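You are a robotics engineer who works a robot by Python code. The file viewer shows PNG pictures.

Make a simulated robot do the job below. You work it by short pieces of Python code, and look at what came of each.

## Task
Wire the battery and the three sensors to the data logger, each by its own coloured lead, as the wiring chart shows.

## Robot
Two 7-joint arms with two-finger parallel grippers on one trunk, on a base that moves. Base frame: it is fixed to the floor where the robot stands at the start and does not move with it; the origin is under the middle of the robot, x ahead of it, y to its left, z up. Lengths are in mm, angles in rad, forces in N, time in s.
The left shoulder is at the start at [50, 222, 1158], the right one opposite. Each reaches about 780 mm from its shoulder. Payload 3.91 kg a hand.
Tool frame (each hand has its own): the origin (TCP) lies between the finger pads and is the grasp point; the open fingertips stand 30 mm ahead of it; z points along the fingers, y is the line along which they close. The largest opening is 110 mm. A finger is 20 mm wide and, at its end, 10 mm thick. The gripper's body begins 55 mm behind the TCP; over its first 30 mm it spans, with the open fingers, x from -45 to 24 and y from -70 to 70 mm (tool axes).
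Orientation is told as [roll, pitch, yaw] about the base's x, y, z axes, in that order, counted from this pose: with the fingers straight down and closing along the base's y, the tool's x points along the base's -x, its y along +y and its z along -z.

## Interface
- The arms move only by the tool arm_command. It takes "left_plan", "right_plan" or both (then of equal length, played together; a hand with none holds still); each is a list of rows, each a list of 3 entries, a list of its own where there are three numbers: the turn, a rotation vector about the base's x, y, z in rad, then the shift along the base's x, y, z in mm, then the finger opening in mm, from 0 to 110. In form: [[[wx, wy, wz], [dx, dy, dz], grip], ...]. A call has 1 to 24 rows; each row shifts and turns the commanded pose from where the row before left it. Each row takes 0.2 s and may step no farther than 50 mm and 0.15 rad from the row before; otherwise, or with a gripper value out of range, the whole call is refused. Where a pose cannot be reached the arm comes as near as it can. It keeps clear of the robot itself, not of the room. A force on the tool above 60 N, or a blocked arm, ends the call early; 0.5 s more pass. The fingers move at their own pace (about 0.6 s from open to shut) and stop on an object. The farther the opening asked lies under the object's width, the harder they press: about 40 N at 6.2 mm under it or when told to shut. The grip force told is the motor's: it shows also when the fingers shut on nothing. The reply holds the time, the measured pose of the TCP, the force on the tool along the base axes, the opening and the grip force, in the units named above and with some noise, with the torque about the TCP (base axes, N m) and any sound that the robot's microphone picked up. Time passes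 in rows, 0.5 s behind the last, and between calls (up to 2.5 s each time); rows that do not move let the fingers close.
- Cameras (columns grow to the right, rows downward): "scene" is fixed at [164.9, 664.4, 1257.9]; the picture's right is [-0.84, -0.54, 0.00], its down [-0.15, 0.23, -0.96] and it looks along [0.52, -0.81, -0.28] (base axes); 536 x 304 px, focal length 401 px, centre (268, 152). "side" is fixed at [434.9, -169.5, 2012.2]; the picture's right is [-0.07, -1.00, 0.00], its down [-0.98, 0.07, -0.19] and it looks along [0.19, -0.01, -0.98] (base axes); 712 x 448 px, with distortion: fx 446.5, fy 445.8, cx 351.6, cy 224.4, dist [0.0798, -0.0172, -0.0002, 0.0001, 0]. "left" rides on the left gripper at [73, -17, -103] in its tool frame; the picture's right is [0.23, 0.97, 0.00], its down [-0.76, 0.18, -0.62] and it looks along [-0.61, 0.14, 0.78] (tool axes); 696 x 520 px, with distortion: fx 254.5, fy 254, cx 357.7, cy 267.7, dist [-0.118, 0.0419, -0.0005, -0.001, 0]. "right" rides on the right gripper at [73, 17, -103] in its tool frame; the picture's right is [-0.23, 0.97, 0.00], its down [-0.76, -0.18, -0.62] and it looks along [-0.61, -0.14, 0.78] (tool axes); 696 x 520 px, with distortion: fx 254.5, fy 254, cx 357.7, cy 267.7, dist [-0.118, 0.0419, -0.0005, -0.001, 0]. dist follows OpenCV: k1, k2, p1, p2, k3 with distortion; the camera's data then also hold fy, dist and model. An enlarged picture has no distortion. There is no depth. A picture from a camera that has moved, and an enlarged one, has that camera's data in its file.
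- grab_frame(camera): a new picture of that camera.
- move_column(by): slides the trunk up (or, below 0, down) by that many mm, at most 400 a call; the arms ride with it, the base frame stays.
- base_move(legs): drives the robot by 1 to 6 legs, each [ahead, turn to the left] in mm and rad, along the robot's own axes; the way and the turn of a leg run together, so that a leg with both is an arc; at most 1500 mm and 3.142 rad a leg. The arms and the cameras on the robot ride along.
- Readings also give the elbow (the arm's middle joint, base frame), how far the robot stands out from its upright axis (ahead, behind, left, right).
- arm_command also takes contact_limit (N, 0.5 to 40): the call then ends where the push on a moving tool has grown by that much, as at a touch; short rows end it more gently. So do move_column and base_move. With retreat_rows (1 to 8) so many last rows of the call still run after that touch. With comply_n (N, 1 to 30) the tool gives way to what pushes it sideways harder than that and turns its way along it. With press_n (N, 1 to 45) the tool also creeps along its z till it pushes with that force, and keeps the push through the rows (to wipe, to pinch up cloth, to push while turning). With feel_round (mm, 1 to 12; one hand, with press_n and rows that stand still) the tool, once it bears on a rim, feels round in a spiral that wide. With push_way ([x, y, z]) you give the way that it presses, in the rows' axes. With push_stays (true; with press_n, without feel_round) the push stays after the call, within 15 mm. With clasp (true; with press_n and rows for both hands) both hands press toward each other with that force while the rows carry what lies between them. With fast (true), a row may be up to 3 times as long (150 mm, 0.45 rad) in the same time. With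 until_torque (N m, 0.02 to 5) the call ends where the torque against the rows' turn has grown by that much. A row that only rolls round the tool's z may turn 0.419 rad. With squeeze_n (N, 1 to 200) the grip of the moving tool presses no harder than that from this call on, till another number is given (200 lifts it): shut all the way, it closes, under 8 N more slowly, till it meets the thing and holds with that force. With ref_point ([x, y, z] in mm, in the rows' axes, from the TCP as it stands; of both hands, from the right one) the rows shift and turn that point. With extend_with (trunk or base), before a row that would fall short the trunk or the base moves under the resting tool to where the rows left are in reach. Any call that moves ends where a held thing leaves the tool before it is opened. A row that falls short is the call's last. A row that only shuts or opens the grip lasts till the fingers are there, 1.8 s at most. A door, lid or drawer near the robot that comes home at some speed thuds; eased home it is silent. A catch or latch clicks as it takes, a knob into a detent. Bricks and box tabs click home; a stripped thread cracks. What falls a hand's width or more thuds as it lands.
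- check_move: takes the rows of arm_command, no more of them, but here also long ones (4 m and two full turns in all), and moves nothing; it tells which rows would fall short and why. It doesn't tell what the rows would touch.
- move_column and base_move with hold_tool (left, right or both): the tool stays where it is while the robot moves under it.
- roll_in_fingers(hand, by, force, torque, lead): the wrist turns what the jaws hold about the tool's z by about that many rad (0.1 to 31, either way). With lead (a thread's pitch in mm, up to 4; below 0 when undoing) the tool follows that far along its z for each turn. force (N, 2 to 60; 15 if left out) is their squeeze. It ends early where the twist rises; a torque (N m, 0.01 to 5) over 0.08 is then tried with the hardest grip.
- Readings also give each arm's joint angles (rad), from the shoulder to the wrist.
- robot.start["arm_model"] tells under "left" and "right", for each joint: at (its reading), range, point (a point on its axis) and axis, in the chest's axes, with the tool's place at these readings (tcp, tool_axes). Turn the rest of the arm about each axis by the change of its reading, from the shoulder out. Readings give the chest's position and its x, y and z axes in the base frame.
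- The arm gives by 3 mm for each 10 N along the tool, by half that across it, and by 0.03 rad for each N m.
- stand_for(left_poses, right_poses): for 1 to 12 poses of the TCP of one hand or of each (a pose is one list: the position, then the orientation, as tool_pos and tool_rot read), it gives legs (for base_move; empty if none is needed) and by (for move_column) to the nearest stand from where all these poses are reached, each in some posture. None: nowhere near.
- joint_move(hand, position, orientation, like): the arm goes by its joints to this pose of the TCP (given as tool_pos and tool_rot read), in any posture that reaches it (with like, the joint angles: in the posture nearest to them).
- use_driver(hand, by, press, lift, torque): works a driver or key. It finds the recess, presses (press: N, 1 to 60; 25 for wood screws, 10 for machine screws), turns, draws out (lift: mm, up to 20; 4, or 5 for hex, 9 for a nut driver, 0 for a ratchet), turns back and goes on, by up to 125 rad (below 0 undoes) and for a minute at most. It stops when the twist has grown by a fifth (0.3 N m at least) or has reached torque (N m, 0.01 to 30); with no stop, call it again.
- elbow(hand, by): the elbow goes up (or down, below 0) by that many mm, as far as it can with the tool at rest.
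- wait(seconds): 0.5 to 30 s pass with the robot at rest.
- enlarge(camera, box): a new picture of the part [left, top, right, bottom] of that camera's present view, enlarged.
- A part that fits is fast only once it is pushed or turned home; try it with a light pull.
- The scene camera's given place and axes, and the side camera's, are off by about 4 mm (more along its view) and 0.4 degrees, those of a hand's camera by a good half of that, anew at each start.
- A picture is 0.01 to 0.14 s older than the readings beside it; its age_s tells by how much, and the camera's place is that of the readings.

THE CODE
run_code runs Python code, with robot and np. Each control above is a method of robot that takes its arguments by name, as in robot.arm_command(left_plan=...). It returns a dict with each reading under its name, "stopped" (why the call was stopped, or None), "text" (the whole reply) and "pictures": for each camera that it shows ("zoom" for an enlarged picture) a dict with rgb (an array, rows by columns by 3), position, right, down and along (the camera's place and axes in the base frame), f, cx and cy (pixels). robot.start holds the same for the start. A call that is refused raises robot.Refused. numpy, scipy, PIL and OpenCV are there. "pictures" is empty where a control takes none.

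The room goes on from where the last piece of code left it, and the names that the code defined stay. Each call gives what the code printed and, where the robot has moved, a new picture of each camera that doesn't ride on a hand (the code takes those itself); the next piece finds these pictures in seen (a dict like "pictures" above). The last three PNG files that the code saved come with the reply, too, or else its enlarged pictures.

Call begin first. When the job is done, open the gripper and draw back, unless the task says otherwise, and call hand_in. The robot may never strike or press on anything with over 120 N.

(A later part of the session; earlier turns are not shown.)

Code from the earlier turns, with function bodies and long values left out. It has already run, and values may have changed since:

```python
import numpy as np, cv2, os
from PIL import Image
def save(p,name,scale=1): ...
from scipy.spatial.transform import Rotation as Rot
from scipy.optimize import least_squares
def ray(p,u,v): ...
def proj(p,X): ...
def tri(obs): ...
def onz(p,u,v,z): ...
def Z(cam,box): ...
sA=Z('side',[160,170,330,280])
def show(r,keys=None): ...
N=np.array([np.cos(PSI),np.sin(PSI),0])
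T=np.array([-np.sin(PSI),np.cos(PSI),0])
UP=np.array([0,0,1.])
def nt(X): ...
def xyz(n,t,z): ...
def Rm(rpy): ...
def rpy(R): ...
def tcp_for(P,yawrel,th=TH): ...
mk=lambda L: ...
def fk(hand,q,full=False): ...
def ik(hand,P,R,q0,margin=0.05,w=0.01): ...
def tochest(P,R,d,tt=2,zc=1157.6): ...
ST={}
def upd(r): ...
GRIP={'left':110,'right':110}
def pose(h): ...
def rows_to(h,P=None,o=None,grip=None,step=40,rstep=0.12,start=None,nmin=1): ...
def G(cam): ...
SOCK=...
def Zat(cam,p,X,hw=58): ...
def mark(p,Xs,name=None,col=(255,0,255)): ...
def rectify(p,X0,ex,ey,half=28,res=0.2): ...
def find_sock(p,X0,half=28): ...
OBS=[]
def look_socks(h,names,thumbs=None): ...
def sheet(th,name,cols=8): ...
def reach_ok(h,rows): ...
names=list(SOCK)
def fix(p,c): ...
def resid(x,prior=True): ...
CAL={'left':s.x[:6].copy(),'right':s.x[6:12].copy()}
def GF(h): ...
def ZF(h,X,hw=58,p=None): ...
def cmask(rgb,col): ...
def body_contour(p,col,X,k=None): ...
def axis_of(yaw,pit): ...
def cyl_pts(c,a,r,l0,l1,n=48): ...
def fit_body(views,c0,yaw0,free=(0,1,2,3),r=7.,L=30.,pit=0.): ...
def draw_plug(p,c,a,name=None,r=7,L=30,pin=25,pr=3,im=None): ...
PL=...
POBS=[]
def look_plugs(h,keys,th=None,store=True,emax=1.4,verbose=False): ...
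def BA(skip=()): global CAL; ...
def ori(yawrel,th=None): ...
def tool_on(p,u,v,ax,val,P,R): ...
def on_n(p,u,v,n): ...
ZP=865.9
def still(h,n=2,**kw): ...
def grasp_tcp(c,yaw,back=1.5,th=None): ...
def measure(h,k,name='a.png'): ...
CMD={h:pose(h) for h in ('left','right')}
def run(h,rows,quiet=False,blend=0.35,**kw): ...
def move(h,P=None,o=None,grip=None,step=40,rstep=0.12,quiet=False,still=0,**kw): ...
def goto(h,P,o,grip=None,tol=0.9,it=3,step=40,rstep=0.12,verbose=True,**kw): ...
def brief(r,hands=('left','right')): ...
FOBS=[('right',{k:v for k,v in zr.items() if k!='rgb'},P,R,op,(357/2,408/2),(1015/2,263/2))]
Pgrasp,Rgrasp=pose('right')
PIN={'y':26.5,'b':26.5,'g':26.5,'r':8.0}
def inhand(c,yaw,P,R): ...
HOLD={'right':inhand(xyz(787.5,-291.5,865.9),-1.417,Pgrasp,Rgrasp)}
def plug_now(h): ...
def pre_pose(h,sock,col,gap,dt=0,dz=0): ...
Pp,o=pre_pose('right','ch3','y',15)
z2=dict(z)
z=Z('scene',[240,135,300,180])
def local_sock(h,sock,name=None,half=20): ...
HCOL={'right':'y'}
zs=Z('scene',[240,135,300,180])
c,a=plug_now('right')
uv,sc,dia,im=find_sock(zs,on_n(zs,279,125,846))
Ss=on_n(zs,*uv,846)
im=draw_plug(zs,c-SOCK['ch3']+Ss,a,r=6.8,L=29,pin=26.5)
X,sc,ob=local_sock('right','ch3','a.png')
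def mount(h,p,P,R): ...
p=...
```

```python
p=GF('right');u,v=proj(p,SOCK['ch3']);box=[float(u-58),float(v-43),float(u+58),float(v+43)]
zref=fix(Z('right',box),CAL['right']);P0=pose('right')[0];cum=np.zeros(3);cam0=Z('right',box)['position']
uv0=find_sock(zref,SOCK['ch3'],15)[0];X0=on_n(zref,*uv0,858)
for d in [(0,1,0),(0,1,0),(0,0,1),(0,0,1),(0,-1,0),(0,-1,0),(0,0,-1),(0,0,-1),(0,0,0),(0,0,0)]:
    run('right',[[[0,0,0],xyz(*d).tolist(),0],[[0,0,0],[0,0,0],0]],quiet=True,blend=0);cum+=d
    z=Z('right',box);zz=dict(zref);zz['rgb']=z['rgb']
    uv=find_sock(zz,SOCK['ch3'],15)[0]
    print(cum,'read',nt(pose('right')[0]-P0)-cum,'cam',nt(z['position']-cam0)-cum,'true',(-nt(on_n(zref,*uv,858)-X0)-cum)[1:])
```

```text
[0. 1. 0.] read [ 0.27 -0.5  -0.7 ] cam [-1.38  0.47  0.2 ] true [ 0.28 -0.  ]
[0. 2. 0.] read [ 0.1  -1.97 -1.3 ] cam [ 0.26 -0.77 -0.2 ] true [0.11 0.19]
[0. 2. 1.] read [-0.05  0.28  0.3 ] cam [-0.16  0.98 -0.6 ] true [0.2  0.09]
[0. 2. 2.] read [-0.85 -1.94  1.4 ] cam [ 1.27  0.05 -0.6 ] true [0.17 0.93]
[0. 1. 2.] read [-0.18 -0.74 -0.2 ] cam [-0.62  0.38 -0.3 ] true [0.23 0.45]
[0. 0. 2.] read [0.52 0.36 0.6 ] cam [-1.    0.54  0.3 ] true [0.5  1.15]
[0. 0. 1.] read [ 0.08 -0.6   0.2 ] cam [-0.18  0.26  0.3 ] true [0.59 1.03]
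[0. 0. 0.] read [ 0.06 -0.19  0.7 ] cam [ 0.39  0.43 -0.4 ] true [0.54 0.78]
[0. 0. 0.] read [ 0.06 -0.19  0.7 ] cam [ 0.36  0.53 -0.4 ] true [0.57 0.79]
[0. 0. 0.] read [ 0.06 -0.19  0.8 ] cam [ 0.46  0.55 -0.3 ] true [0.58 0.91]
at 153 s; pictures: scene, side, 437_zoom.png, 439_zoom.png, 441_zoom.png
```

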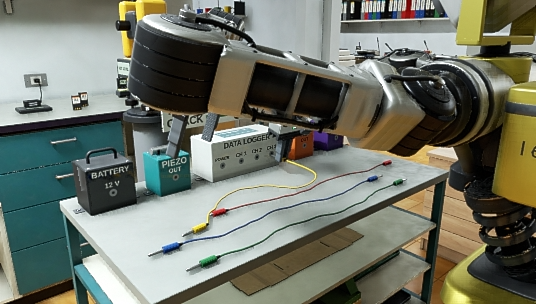

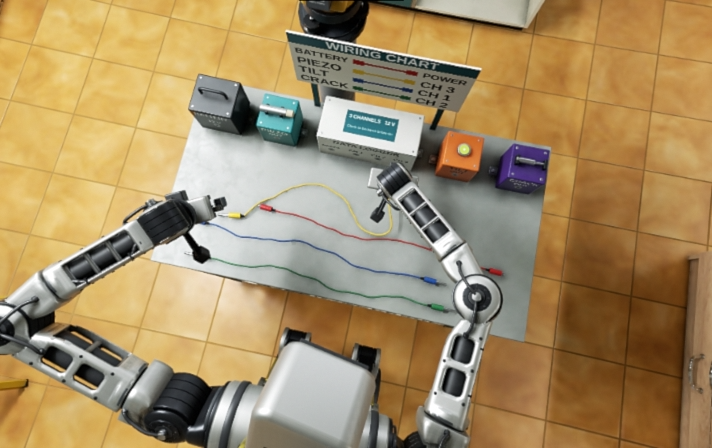

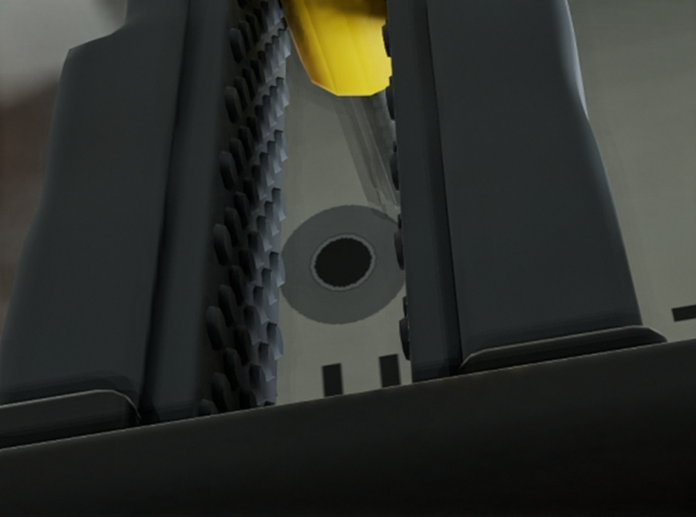

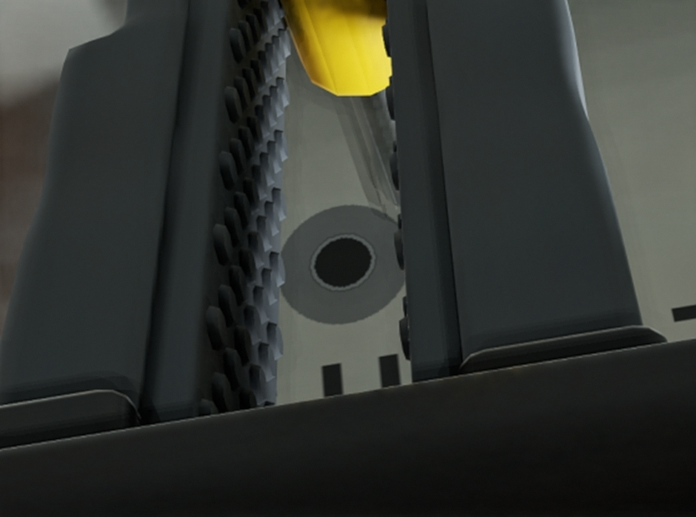

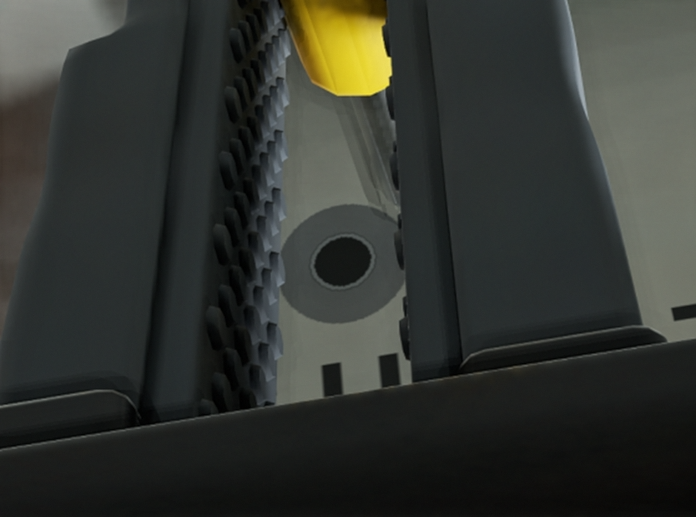

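```python
MOUNT={}
for h,sg in (('right',1),('left',-1)):
    m0=mount(h,robot.start['pictures'][h],np.array(robot.start[h+'_tool_pos']),Rm(robot.start[h+'_tool_rot']))
    # nominal: camera on a ring round the tool axis
    ang=np.arctan2(17*sg,73);u_=np.array([np.cos(ang),np.sin(ang),0]);tl=np.arctan2(0.6237,0.7817)
    al=-np.sin(tl)*u_+np.cos(tl)*UP;dn=-np.cos(tl)*u_-np.sin(tl)*UP;rt=np.cross(dn,al)
    Rn=np.stack([rt,dn,al],1);print(h,Rot.from_matrix(m0[1]@Rn.T).as_rotvec()*1000)
    MOUNT[h]=(np.array([73.,17*sg,-103]),Rn)
def at_cmd(h,p):
    P,R=CMD[h];q=dict(p);q['position']=P+R@MOUNT[h][0];q['right'],q['down'],q['along']=(R@MOUNT[h][1]).T
    return fix(q,CAL[h])
def GF(h): return at_cmd(h,G(h)) if h in CAL else G(h)
def ZF(h,X,hw=58,p=None):
    p=p or GF(h); z=Zat(h,p,X,hw); return at_cmd(h,z) if h in CAL else z
def plug_now(h):
    P,R=CMD[h];return P+R@HOLD[h][0],R@HOLD[h][1]
def big(im,name,s=1.5): Image.fromarray(im).resize((int(im.shape[1]*s),int(im.shape[0]*s)),Image.LANCZOS).save(name)
def local_sock(h,sock,name=None,half=20):
    z=ZF(h,SOCK[sock]);uv,sc,dia,im=find_sock(z,SOCK[sock],half)
    X=on_n(z,*uv,SOCK[sock]@N)
    print(sock,'seen at',nt(X),'vs map',nt(X-SOCK[sock]),'score',round(float(sc),2),'dia',round(dia,2))
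    return X,sc,dia
def view_held(h,name='a.png',Xs=(),gam=0.7):
    c,a=plug_now(h);z=ZF(h,c+a*10,62);z['rgb']=(255*(z['rgb']/255.)**gam).astype(np.uint8)
    z2=dict(z);z2['rgb']=draw_plug(z,c,a,r=6.8,L=29,pin=PIN[HCOL[h]],pr=2.9);big(mark(z2,Xs),name);return z
X,sc,dia=local_sock('right','ch3')
z=view_held('right','a.png',[X]);print(nt(CMD['right'][0]),nt(pose('right')[0]),nt(plug_now('right')[0]))
```

```text
right [-1.19 -0.27  0.44]
left [1.59 1.16 0.43]
ch3 seen at [857.91 -82.78 902.64] vs map [0.   0.23 0.93] score 0.86 dia 7.31
[793.35 -71.91 927.97] [793.65 -72.06 928.6 ] [802.05 -71.93 901.56]
at 153 s; pictures: a.png
```

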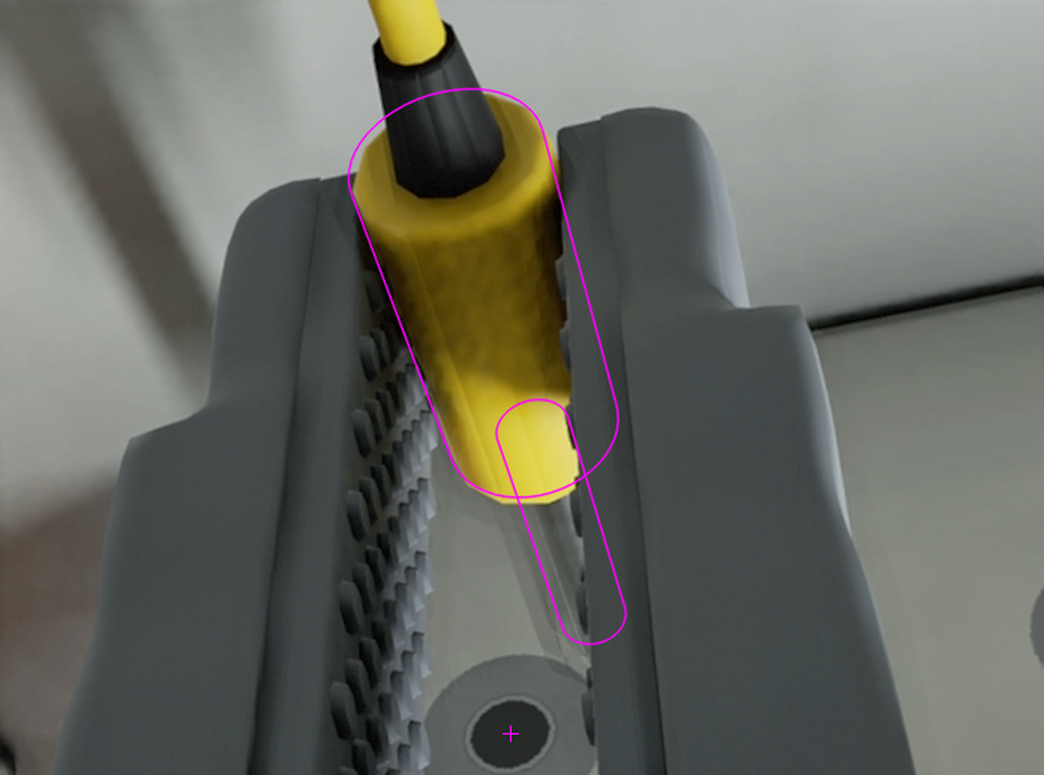

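```python
def shift(h,dn=0,dt=0,dz=0,step=10,quiet=True,still=0,blend=0.1,**kw):
    d=xyz(dn,dt,dz);n=int(max(1,np.ceil(np.linalg.norm(d)/step)))
    return run(h,[[[0,0,0],(d/n).tolist(),GRIP[h]]]*n+[[[0,0,0],[0,0,0],GRIP[h]]]*still,quiet=quiet,blend=blend,**kw)
def depth(h,sock):
    P,R=pose(h);tip=P+R@(HOLD[h][0]+HOLD[h][1]*(14.5+PIN[HCOL[h]]));return nt(tip-SOCK[sock])
shift('right',8,-10.85,0.6,still=2,blend=0)
r=shift('right',15,step=1.5,contact_limit=5,quiet=False);print('tip rel',depth('right','ch3'))
z=Z('scene',[250,140,295,174]);save(z,'b.png')
z=view_held('right','a.png',[X])
```

```text
t 156.5 right ntz [815.8  -82.67 929.2 ] rot [-0.003, -0.265, -0.002] F [-1.79  0.4   1.1 ] M [ 0.01  0.   -0.04] open 12.2 gf 39.9
tip rel [7.6  0.12 1.04]
at 157 s; pictures: scene, side, b.png, a.png
```

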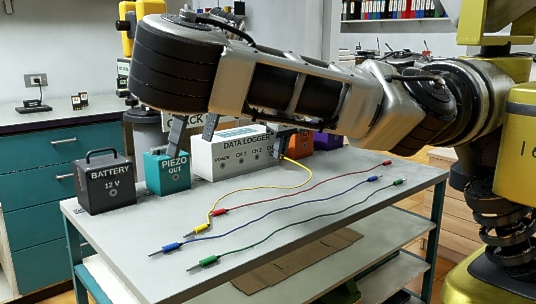

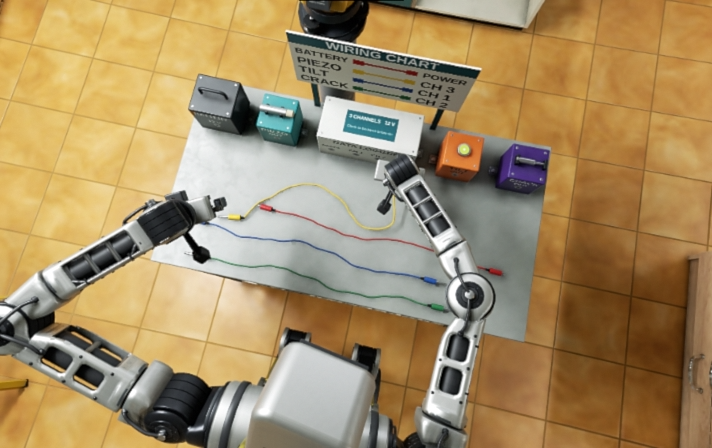

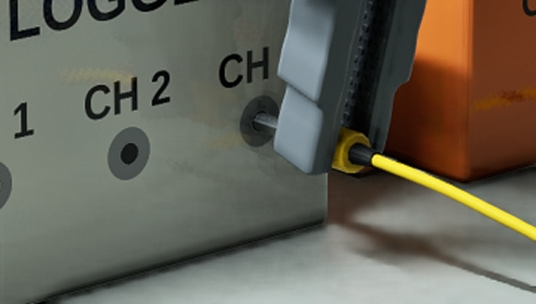

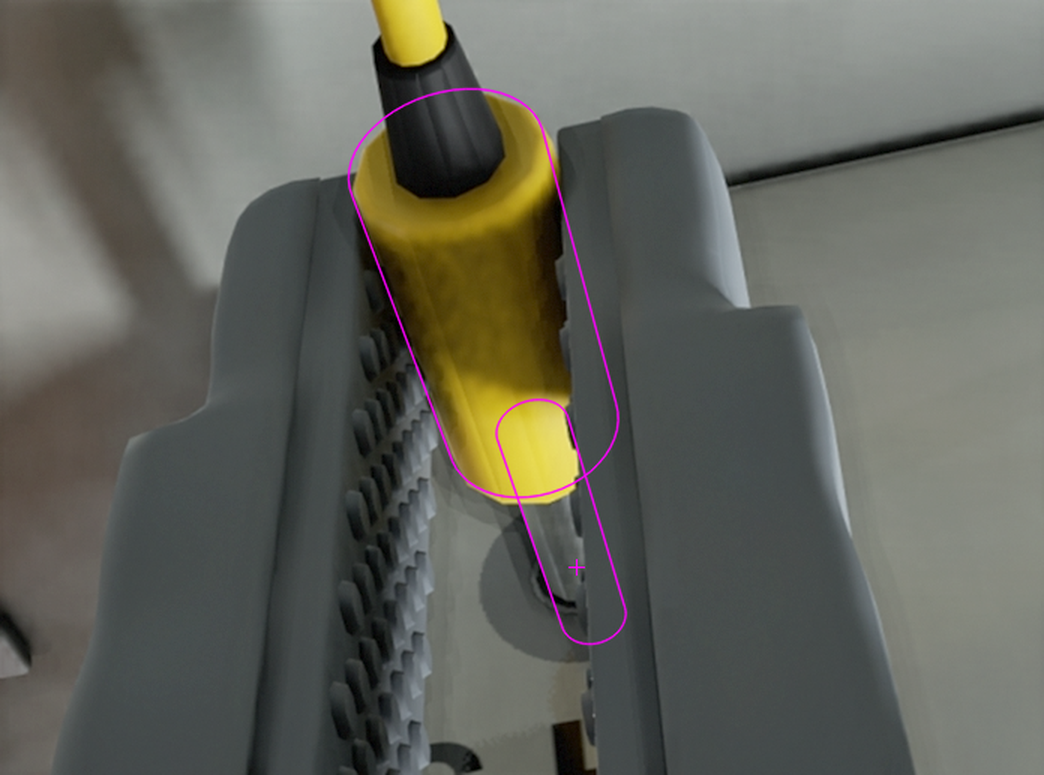

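```python
for i in range(9):
    r=shift('right',2.5,step=1.25,still=2,contact_limit=15,blend=0)
    F=nt(r['right_wrist_force']);print('tip',depth('right','ch3'),'F',F,'M',nt(r['right_moment']),[l for l in r['text'].split('\n') if 'sound' in l or 'click' in l or 'heard' in l])
    if r['stopped'] or F[0]<-16: break
z=Z('scene',[250,140,295,174]);save(z,'b.png')
z=view_held('right','a.png',[X])
```

```text
tip [ 9.9  -0.33  1.39] F [-2.86 -1.27  2.7 ] M [-0.03 -0.01 -0.04] []
tip [12.21 -0.47  1.54] F [-3.02 -0.38  1.1 ] M [-0.02  0.01 -0.03] []
tip [14.03 -0.56  1.59] F [-3.93 -1.17  3.2 ] M [-0.05 -0.02 -0.07] []
tip [14.51  1.03  1.54] F [-6.45 -1.82  2.9 ] M [ 0.01  0.04 -0.07] []
tip [16.14  0.96  2.19] F [-11.13  -1.86   3.9 ] M [-0.06  0.09 -0.06] []
tip [21.25 -0.4   1.89] F [-9.23 -0.88  2.9 ] M [-0.    0.05 -0.05] []
tip [21.82 -0.17  2.59] F [-8.68 -1.34  2.6 ] M [-0.06  0.07 -0.07] []
tip [25.44 -0.76  1.89] F [-9.3 -1.   2.4] M [-0.03  0.13 -0.03] ['heard: snap']
tip [27.17  0.19  1.14] F [-12.91  -2.18   2.8 ] M [-0.04  0.14 -0.05] []
at 166 s; pictures: scene, side, b.png, a.png
```

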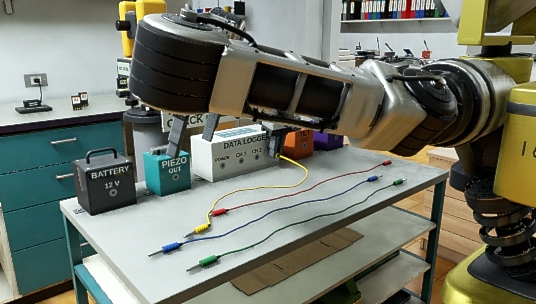

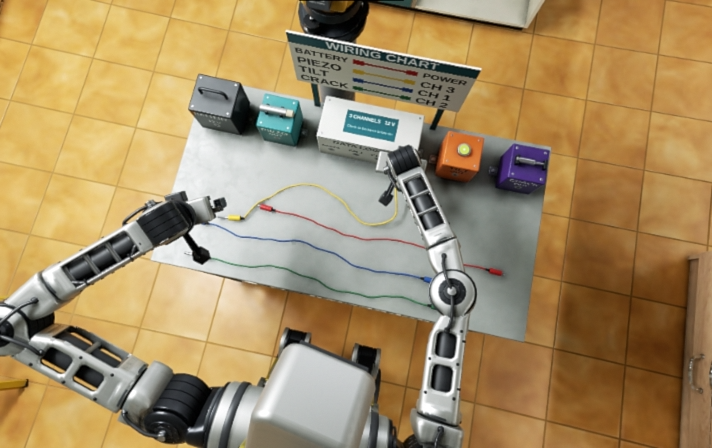

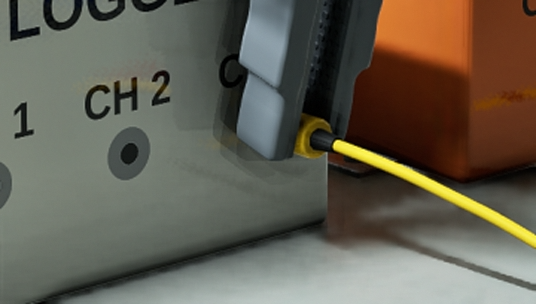

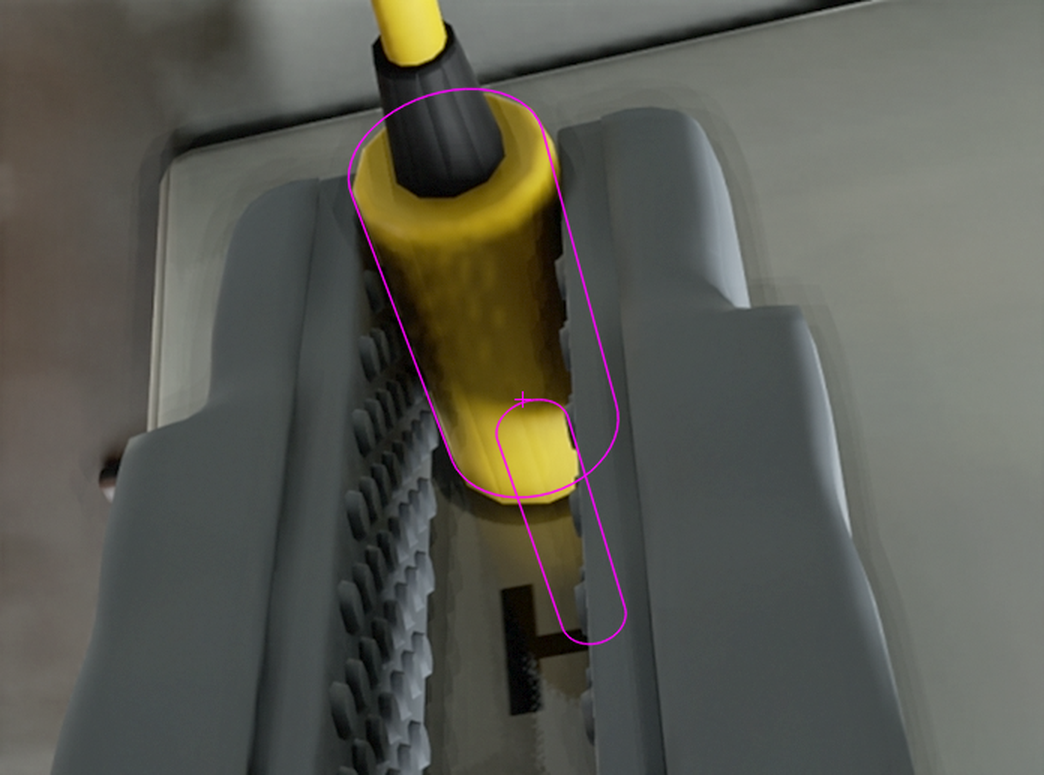

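```python
def heard(r): return [l for l in r['text'].split('\n') if 'heard' in l]
def rep(h,sock,r): print('tip',depth(h,sock),'F',nt(r[h+'_wrist_force']),'open',r[h+'_opening'],heard(r),r['stopped'] or '')
for i in range(2):
    r=shift('right',1.5,step=1.5,still=2,contact_limit=10,blend=0);rep('right','ch3',r)
    if nt(r['right_wrist_force'])[0]<-18: break
for i in range(8):
    r=shift('right',-1.2,step=1.2,still=2,blend=0);rep('right','ch3',r)
    if nt(r['right_wrist_force'])[0]>2.0: break
z=view_held('right','a.png')
```

```text
tip [27.21  0.14  1.14] F [-17.32  -2.46   3.4 ] open 12.2 [] 
tip [27.1   0.09  1.04] F [-20.13  -3.19   3.8 ] open 12.2 [] 
tip [27.15  0.09  1.14] F [-17.24  -2.74   3.5 ] open 12.2 [] 
tip [27.21  0.14  1.14] F [-13.12  -1.83   1.8 ] open 12.2 [] 
tip [27.18  0.17  1.24] F [-10.15  -0.94   2.6 ] open 12.2 [] 
tip [27.18  0.16  1.24] F [-7.33 -0.62  2.  ] open 12.2 [] 
tip [27.23  0.2   1.24] F [-6.17  0.04  2.3 ] open 12.2 [] 
tip [27.16  0.2   1.09] F [-2.87  0.19  1.  ] open 12.2 [] 
tip [27.12  0.09  1.09] F [-1.2  -0.88  1.8 ] open 12.2 [] 
tip [26.94 -1.54  1.08] F [3.77 1.02 2.  ] open 12.2 []
at 173 s; pictures: scene, side, a.png
```

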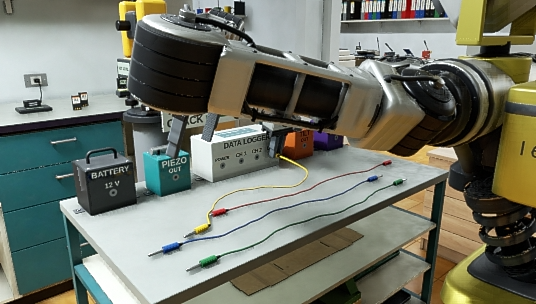

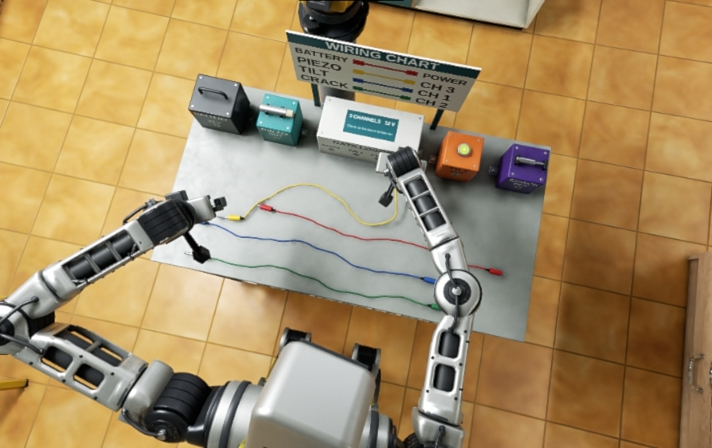

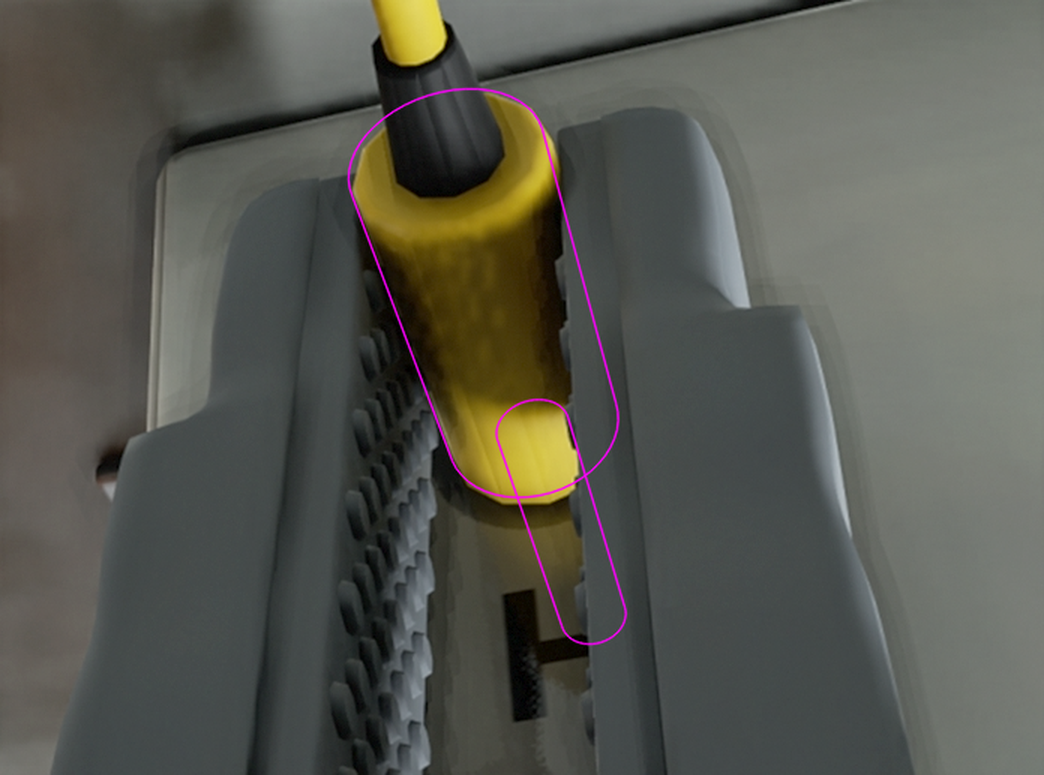

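```python
r=shift('right',7,step=1.5,still=2,blend=0);rep('right','ch3',r)
r=shift('right',-4,step=2,still=2,blend=0);rep('right','ch3',r)
def release(h):
    run(h,[[[0,0,0],[0,0,0],32]]*3,quiet=True,blend=0.3)
    r=shift(h,-12,0,35,step=8,blend=0.2)
    r=shift(h,-25,0,35,step=20,still=1,blend=0.3);brief(r,[h])
release('right')
z=ZF('right',SOCK['ch3']-N*15,70);save(z,'a.png')
z=Z('scene',[250,140,295,174]);save(z,'b.png')
z=Z('side',[160,150,420,300]);save(z,'c.png')
```

```text
tip [26.95 -1.45  0.84] F [-13.45  -1.09   3.4 ] open 12.2 [] 
tip [26.89 -1.52  0.89] F [-5.38 -0.15  2.9 ] open 12.2 [] 
 t 179.1 right ntz [798.43 -84.93 999.1 ] rot [-0.001, -0.262, 0.0] F [-0.61 -0.39 -0.5 ] M [0.03 0.03 0.  ] open 32.3 gf 0.1
at 179 s; pictures: scene, side, a.png, b.png, c.png
```

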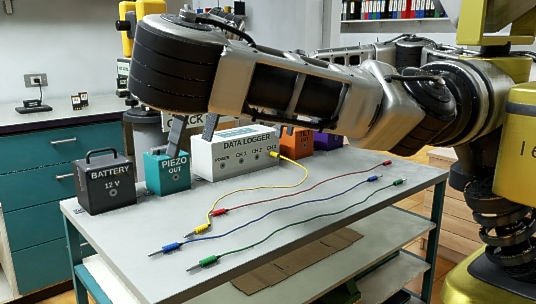

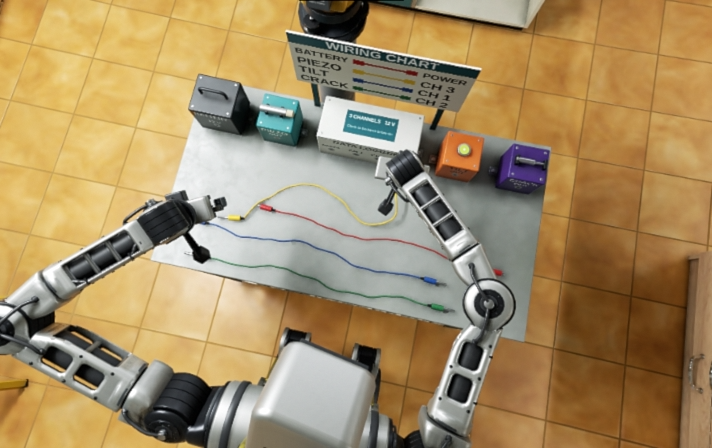

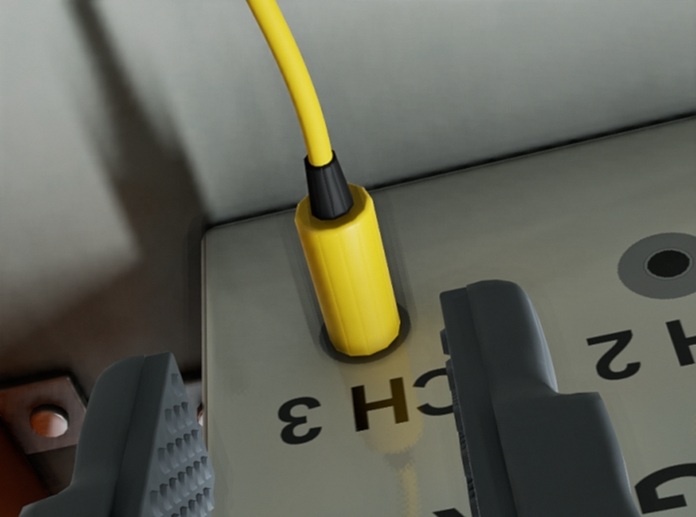

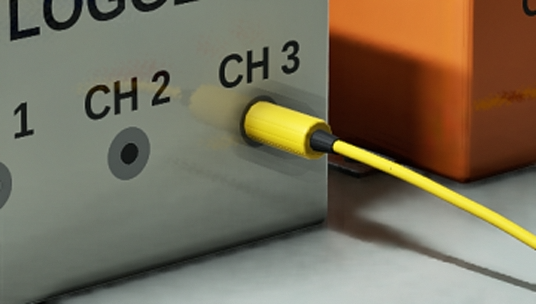

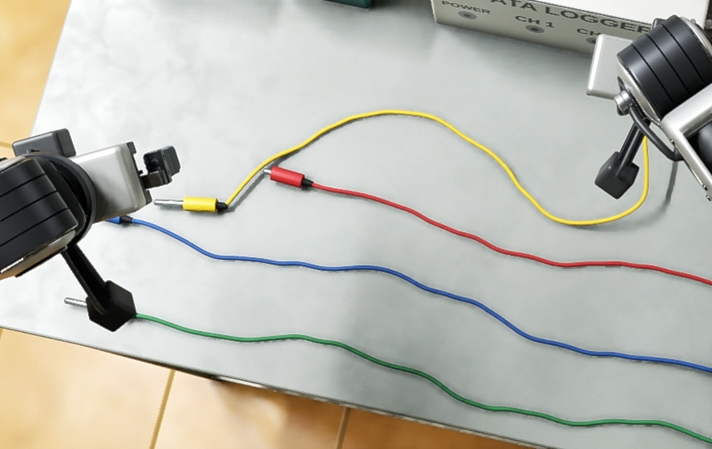

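```python
move('right',xyz(640,-330,1040),ori(-1.0),quiet=True)
# offset of the fixed side camera against the hand-camera map
def side_pt(p,u,v): return onz(p,u,v,874)*[1,1,0]+UP*ZP
zc=Z('side',[160,150,420,300])
off=PL['rL'][0]-side_pt(sA,438,154);print('off',nt(off))
c=side_pt(zc,199,205)+off;tip=side_pt(zc,155,203)+off;d=nt(tip-c);yw=np.arctan2(d[1],d[0]);print(nt(c),yw)
PL['yL']=[c,yw]
def cmask(rgb,col):
    g=cv2.GaussianBlur(rgb,(3,3),0);hsv=cv2.cvtColor(g,cv2.COLOR_RGB2HSV);H,Sa,V=[hsv[...,i].astype(int) for i in range(3)]
    if col=='y': m=(H>=18)&(H<=36)&(Sa>85)&(V>70)
    if col=='r': m=((H<=7)|(H>=170))&(Sa>80)&(V>45)
    if col=='b': m=(H>=98)&(H<=120)&(Sa>65)&(V>45)
    if col=='g': m=(H>=55)&(H<=84)&(Sa>60)&(V>35)
    return m.astype(np.uint8)
def measure(h,k,name='a.png'):
    X,yw=PL[k];p=GF(h);dist=(X-p['position'])@p['along']
    z=ZF(h,X+axis_of(yw,0)*8,max(58,45*p['f']/dist),p)
    X=X.copy();X[2]=ZP
    hc=body_contour(z,k[0],X)
    x,e=min((fit_body([(z,hc)],X+axis_of(yw,0)*s,yw,free=(0,1,3),r=6.9,L=29) for s in (-3,0,3)),key=lambda t:t[1])
    im=draw_plug(z,x[:3],axis_of(x[3],0),None,r=6.9,L=29,pin=PIN[k[0]],pr=2.9)
    cv2.polylines(im,[hc.astype(np.int32)],True,(0,255,255),1)
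    if name: Image.fromarray(im).save(name)
    print(k,nt(x[:3]),'yaw',round(x[3],3),'rms',round(e,2),'shift',nt(x[:3]-X))
    return x[:3],x[3],e
def hover(h,k,dz,grip=36,name='a.png',via=True):
    Pg=grasp_tcp(*PL[k]);r=move(h,Pg+UP*dz,ori(PL[k][1]),grip=grip,still=2,quiet=True,step=30)
    r=move(h,Pg+UP*dz,ori(PL[k][1]),still=1,quiet=True);brief(r,[h])
    c,yw,e=measure(h,k,name);PL[k]=[c,yw];return e
hover('left','yL',70,name='a.png');hover('left','yL',28,name='b.png')
save(G('left'),'l.png')
```

```text
off [-1.11 -3.44 -0.11]
[630.19 307.64 865.79] 1.7429400251906844
 t 184.6 left ntz [630.98 299.23 961.7 ] rot [-0.002, -0.258, 1.744] F [ 0.39 -0.61 -0.3 ] M [-0.   -0.03  0.03] open 36.4 gf 0.1
yL [631.89 303.64 865.9 ] yaw 1.845 rms 9.14 shift [ 1.71 -3.99  0.  ]
 t 186.3 left ntz [633.4  295.67 919.9 ] rot [-0.003, -0.256, 1.842] F [-0.87  0.47  0.7 ] M [-0.01 -0.01 -0.01] open 36.4 gf 0.1
yL [633.59 305.7  865.9 ] yaw 1.952 rms 9.53 shift [1.7  2.05 0.  ]
at 186 s; pictures: scene, side, a.png, b.png, l.png
```

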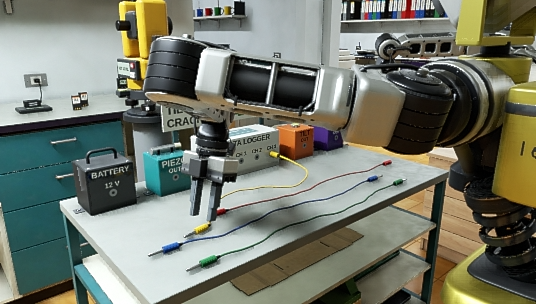

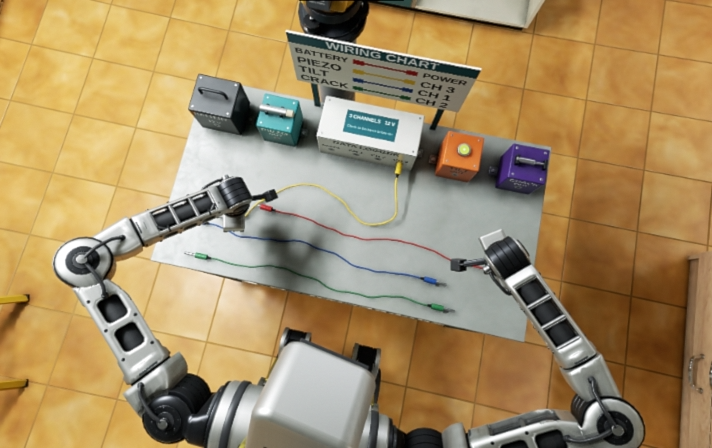

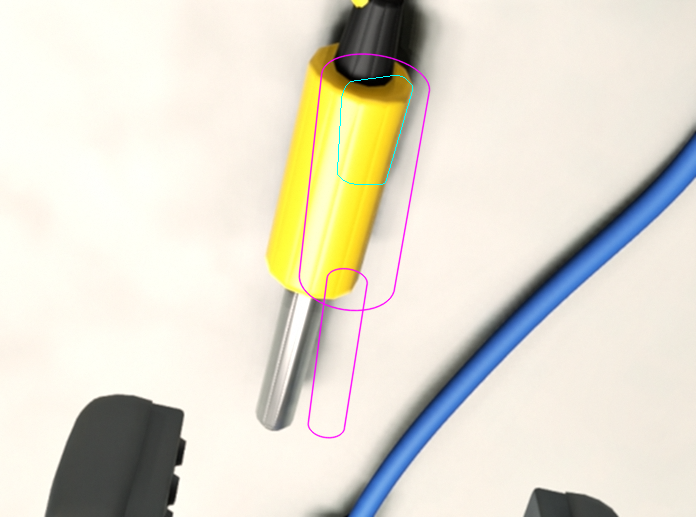

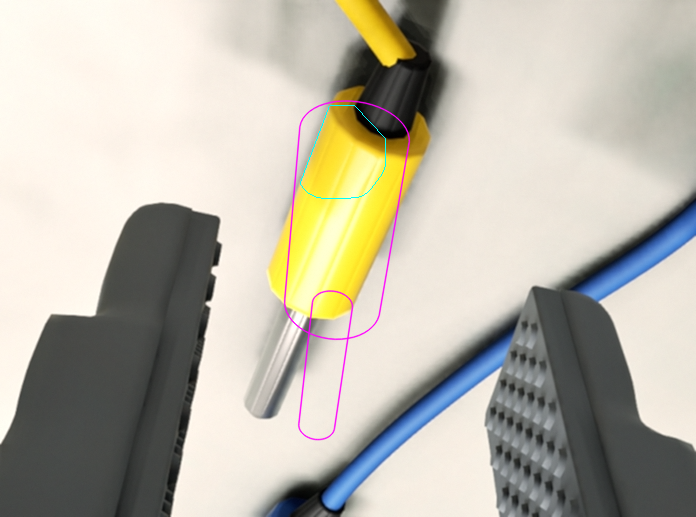

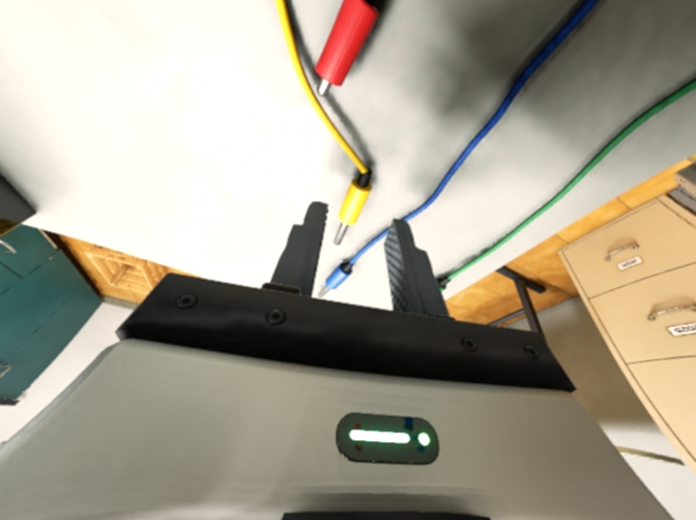

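```python
def body_contour(p,col,X,k=None):
    m=cmask(p['rgb'],col)
    dist=(X-p['position'])@p['along'];s=p['f']/dist;k=int(7*s)|1
    el=lambda n:cv2.getStructuringElement(cv2.MORPH_ELLIPSE,(int(n)|1,int(n)|1))
    m=cv2.morphologyEx(m,cv2.MORPH_OPEN,el(3))
    m=cv2.morphologyEx(m,cv2.MORPH_CLOSE,el(4.0*s))
    mo=cv2.morphologyEx(m,cv2.MORPH_OPEN,el(k))
    n,lab,st,cen=cv2.connectedComponentsWithStats(mo)
    uv=proj(p,X);i=1+np.argmin(np.linalg.norm(cen[1:]-uv,axis=1))
    n2,lab2=cv2.connectedComponents(m);sel=cv2.dilate((lab==i).astype(np.uint8),el(7*s))&(lab2==np.bincount(lab2[lab==i]).argmax())
    c=max(cv2.findContours(sel.astype(np.uint8),cv2.RETR_EXTERNAL,cv2.CHAIN_APPROX_NONE)[0],key=len)
    return cv2.convexHull(c)[:,0].astype(float)
PL['yL']=[xyz(633,307,ZP),1.75]
c,yw,e=measure('left','yL','a.png');PL['yL']=[c,yw]
hover('left','yL',28,name='b.png')
P,R=CMD['left'];z=ZF('left',P+R@np.array([0,0,30.]),58);op=ST['left_opening']
big(mark(z,[P+R@np.array([x,y*(op/2+0.9),30.]) for x in (10,-10) for y in (1,-1)]),'c.png',2)
```

```text
yL [634.52 303.74 865.9 ] yaw 1.736 rms 0.57 shift [ 1.52 -3.26  0.  ]
 t 187.5 left ntz [635.72 294.9  919.9 ] rot [0.003, -0.264, 1.737] F [0.57 0.17 0.4 ] M [0.01 0.   0.02] open 36.4 gf 0.0
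yL [634.61 303.35 865.9 ] yaw 1.731 rms 0.65 shift [ 0.09 -0.39  0.  ]
at 188 s; pictures: scene, side, a.png, b.png, c.png
```

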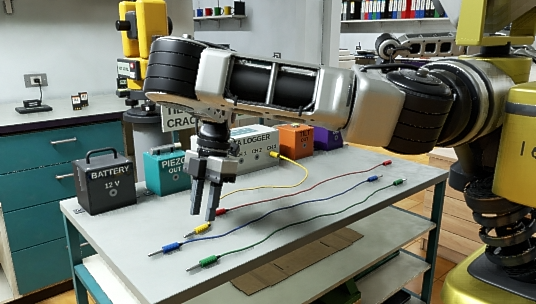

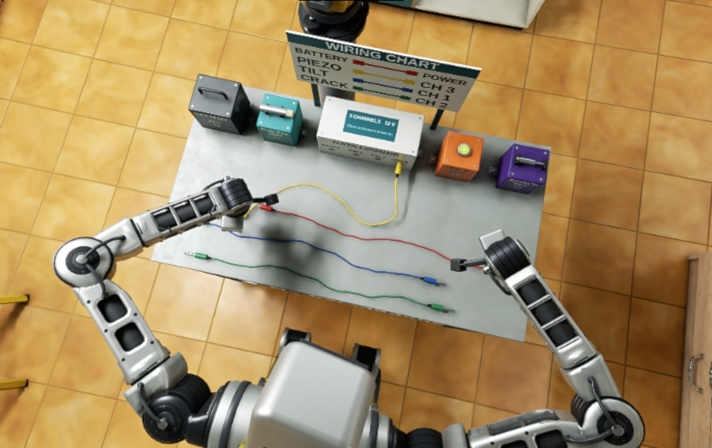

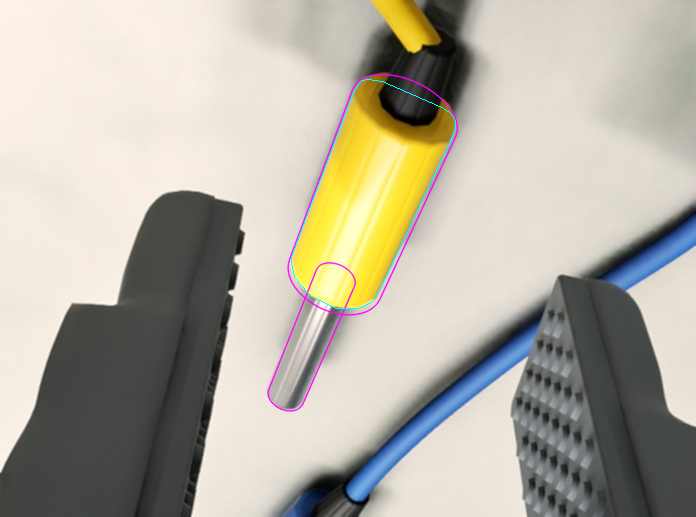

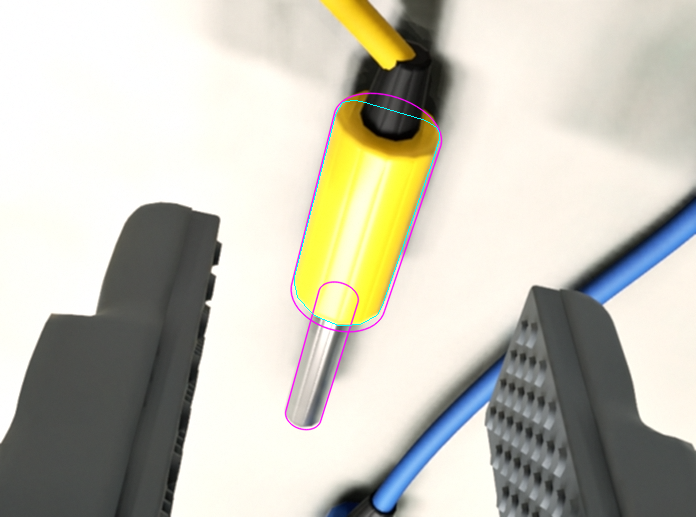

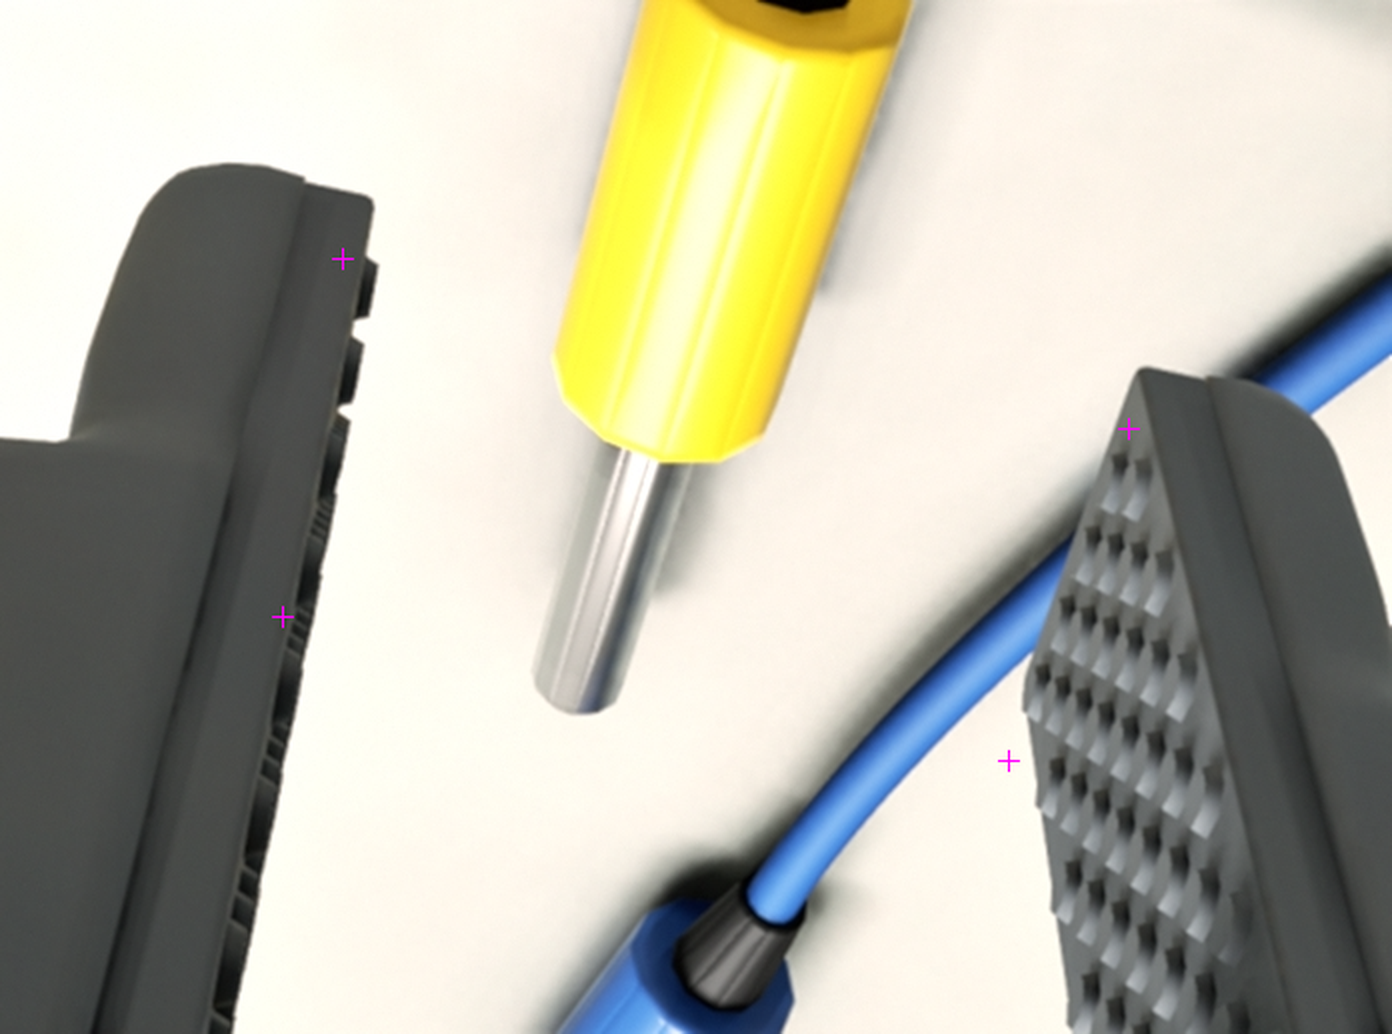

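```python
def toolcam(h,p):
    q={k:v for k,v in p.items() if k!='rgb'};q['position']=MOUNT[h][0];q['right'],q['down'],q['along']=MOUNT[h][1].T;return q
FO=[('right',toolcam('right',FOBS[0][1]),FOBS[0][4],(357/2,406/2),(1015/2,261/2)),('left',toolcam('left',z),op,(373/2,199/2),(1140/2,366/2))]
def BA(skip=(4,11,17,23,27)):
    global CAL
    pk=sorted(set(o[1] for o in POBS))
    def res(x,prior=True):
        cal={'left':x[:6],'right':x[6:12]};Sx=x[12:36].reshape(-1,3);zp=x[36];fc=x[37:40];Px=x[40:].reshape(-1,3);out=[]
        for h,nm,p,uv in OBS:
            q=fix(p,cal[h]);X=Sx[names.index(nm)];dist=(X-q['position'])@q['along']
            out.append((proj(q,X)-uv)/p['f']*dist/np.hypot(0.8,0.0015*dist))
        for i,(h,nm,p,uv,hc) in enumerate(POBS):
            if i in skip: continue
            q=fix(p,cal[h]);X=Px[pk.index(nm)];dist=(X-q['position'])@q['along']
            out.append((proj(q,X)-uv)/p['f']*dist/np.hypot(0.8,0.0015*dist))
        for h,p,op,um,up in FO:
            q=fix(p,cal[h])
            for sg,uv in ((-1,um),(1,up)): out.append((proj(q,np.array([fc[0],sg*(op/2+fc[1]),fc[2]]))-uv)/p['f']*148/0.2)
        out=np.concatenate(out)
        if prior: out=np.r_[out,x[0:3]/2.5,x[3:6]/0.005,x[6:9]/2.5,x[9:12]/0.005,(Px[:,2]-zp)/0.4,(fc-[10,0.8,30])/0.5,(zp-865.9)/0.7,(Sx[:,2]-Sx[:,2].mean())/0.3,(Sx[0]@N-Sx[1]@N)/1.0]
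        return out
    x0=np.r_[CAL['left'],CAL['right'],np.concatenate([SOCK[n] for n in names]),866,10,0.8,30,np.concatenate([PL[k][0] for k in pk])]
    s=least_squares(res,x0,loss='soft_l1',f_scale=2,x_scale=np.r_[[1,1,1,.003,.003,.003]*2,np.ones(len(x0)-12)])
    sd=np.sqrt(np.diag(np.linalg.inv(s.jac.T@s.jac)));rr=res(s.x,False).reshape(-1,2)
    print('rms sigma socks',np.sqrt((rr[:len(OBS)]**2).mean()),'rest',np.sqrt((rr[len(OBS):]**2).mean()),'fingers',rr[-2*len(FO):].ravel(),s.x[37:40])
    print('calL',s.x[:3],s.x[3:6]*1000,sd[:3],sd[3:6]*1000);print('calR',s.x[6:9],s.x[9:12]*1000,sd[6:9],sd[9:12]*1000)
    CAL={'left':s.x[:6].copy(),'right':s.x[6:12].copy()}
    for i,n in enumerate(names): SOCK[n]=s.x[12+3*i:15+3*i].copy();print(n,nt(SOCK[n]),sd[12+3*i:15+3*i])
    print('zp',s.x[36],sd[36])
    for i,k in enumerate(pk): print(k,nt(s.x[40+3*i:43+3*i]))
BA()
c,yw,e=measure('left','yL','a.png');PL['yL']=[c,yw]
```

```text
rms sigma socks 0.7931137731532965 rest 0.8311951630481217 fingers [ 0.12 -0.79 -1.07  0.05 -0.84  0.45  0.45  0.52] [10.21  0.76 30.18]
calL [-0.37  0.37  2.41] [ 5.68  3.79 -0.13] [0.34 0.55 0.59] [2.42 1.82 1.36]
calR [-0.93 -2.42 -3.74] [ 2.25 -4.2   4.37] [0.3  0.53 0.47] [2.06 1.39 1.19]
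bat [858.99 403.35 902.97] [1.02 0.7  0.65]
piezo [858.3  243.35 902.94] [0.67 0.43 0.62]
power [858.    97.95 902.95] [0.56 0.43 0.6 ]
ch1 [858.03  32.92 902.83] [0.75 0.45 0.62]
ch2 [858.39 -25.3  902.89] [0.69 0.49 0.62]
ch3 [858.06 -83.35 902.87] [0.69 0.5  0.62]
tilt [ 858.97 -227.45  902.73] [0.61 0.45 0.63]
crack [ 858.31 -387.88  902.88] [0.44 0.56 0.62]
zp 865.9275324125982 0.5500810926088492
bR [ 582.09 -219.04  865.98]
gL [519.01 361.97 865.93]
gR [ 521.14 -248.19  865.87]
rL [676.35 233.47 865.98]
rR [ 639.23 -375.    865.93]
yL [693.97 311.35 865.93]
yR [ 785.91 -291.88  865.89]
yL [634.36 306.21 865.9 ] yaw 1.727 rms 0.45 shift [-0.24  2.86  0.  ]
at 188 s; pictures: a.png
```

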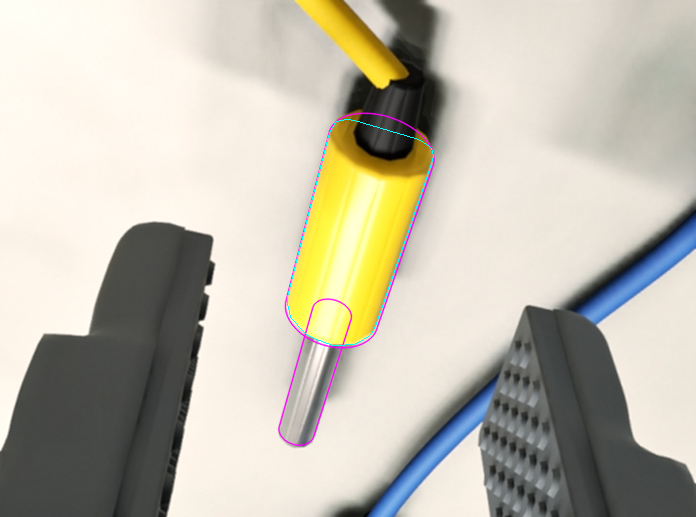

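```python
def descend(h,k,grip=26):
    Pg=grasp_tcp(*PL[k]);o=ori(PL[k][1])
    move(h,Pg+UP*10,o,grip=grip,still=2,quiet=True,step=10,blend=0.25)
    r=move(h,Pg,o,step=1.5,contact_limit=3,still=2,blend=0.1)
    c,yw,e=measure(h,k,'a.png');P,R=CMD[h];print('plug in tool',R.T@(c-P),'yaw diff',yw-PL[k][1])
    if e<1.3: PL[k]=[c,yw]
    return r
def grip_lift(h,k,dz=40):
    P,R=CMD[h];HOLD[h]=inhand(PL[k][0],PL[k][1],P,R);HCOL[h]=k[0]
    r=run(h,[[[0,0,0],[0,0,0],0]]*3,blend=0)
    r=shift(h,0,0,dz,step=10,still=2,quiet=False)
    print(HOLD[h]);return view_held(h,'b.png',gam=1.0 if h=='left' else 0.7)
descend('left','yL',grip=26);
```

```text
t 190.4 left ntz [635.09 298.05 893.4 ] rot [-0.001, -0.261, 1.729] F [ 0.31 -0.33  0.6 ] M [-0.02 -0.02  0.  ] open 26.4 gf 0.0
yL [634.48 305.56 865.9 ] yaw 1.731 rms 0.72 shift [ 0.12 -0.65  0.  ]
plug in tool [-0.75 -0.07 27.36] yaw diff 0.004261420311119979
at 190 s; pictures: scene, side, a.png
```

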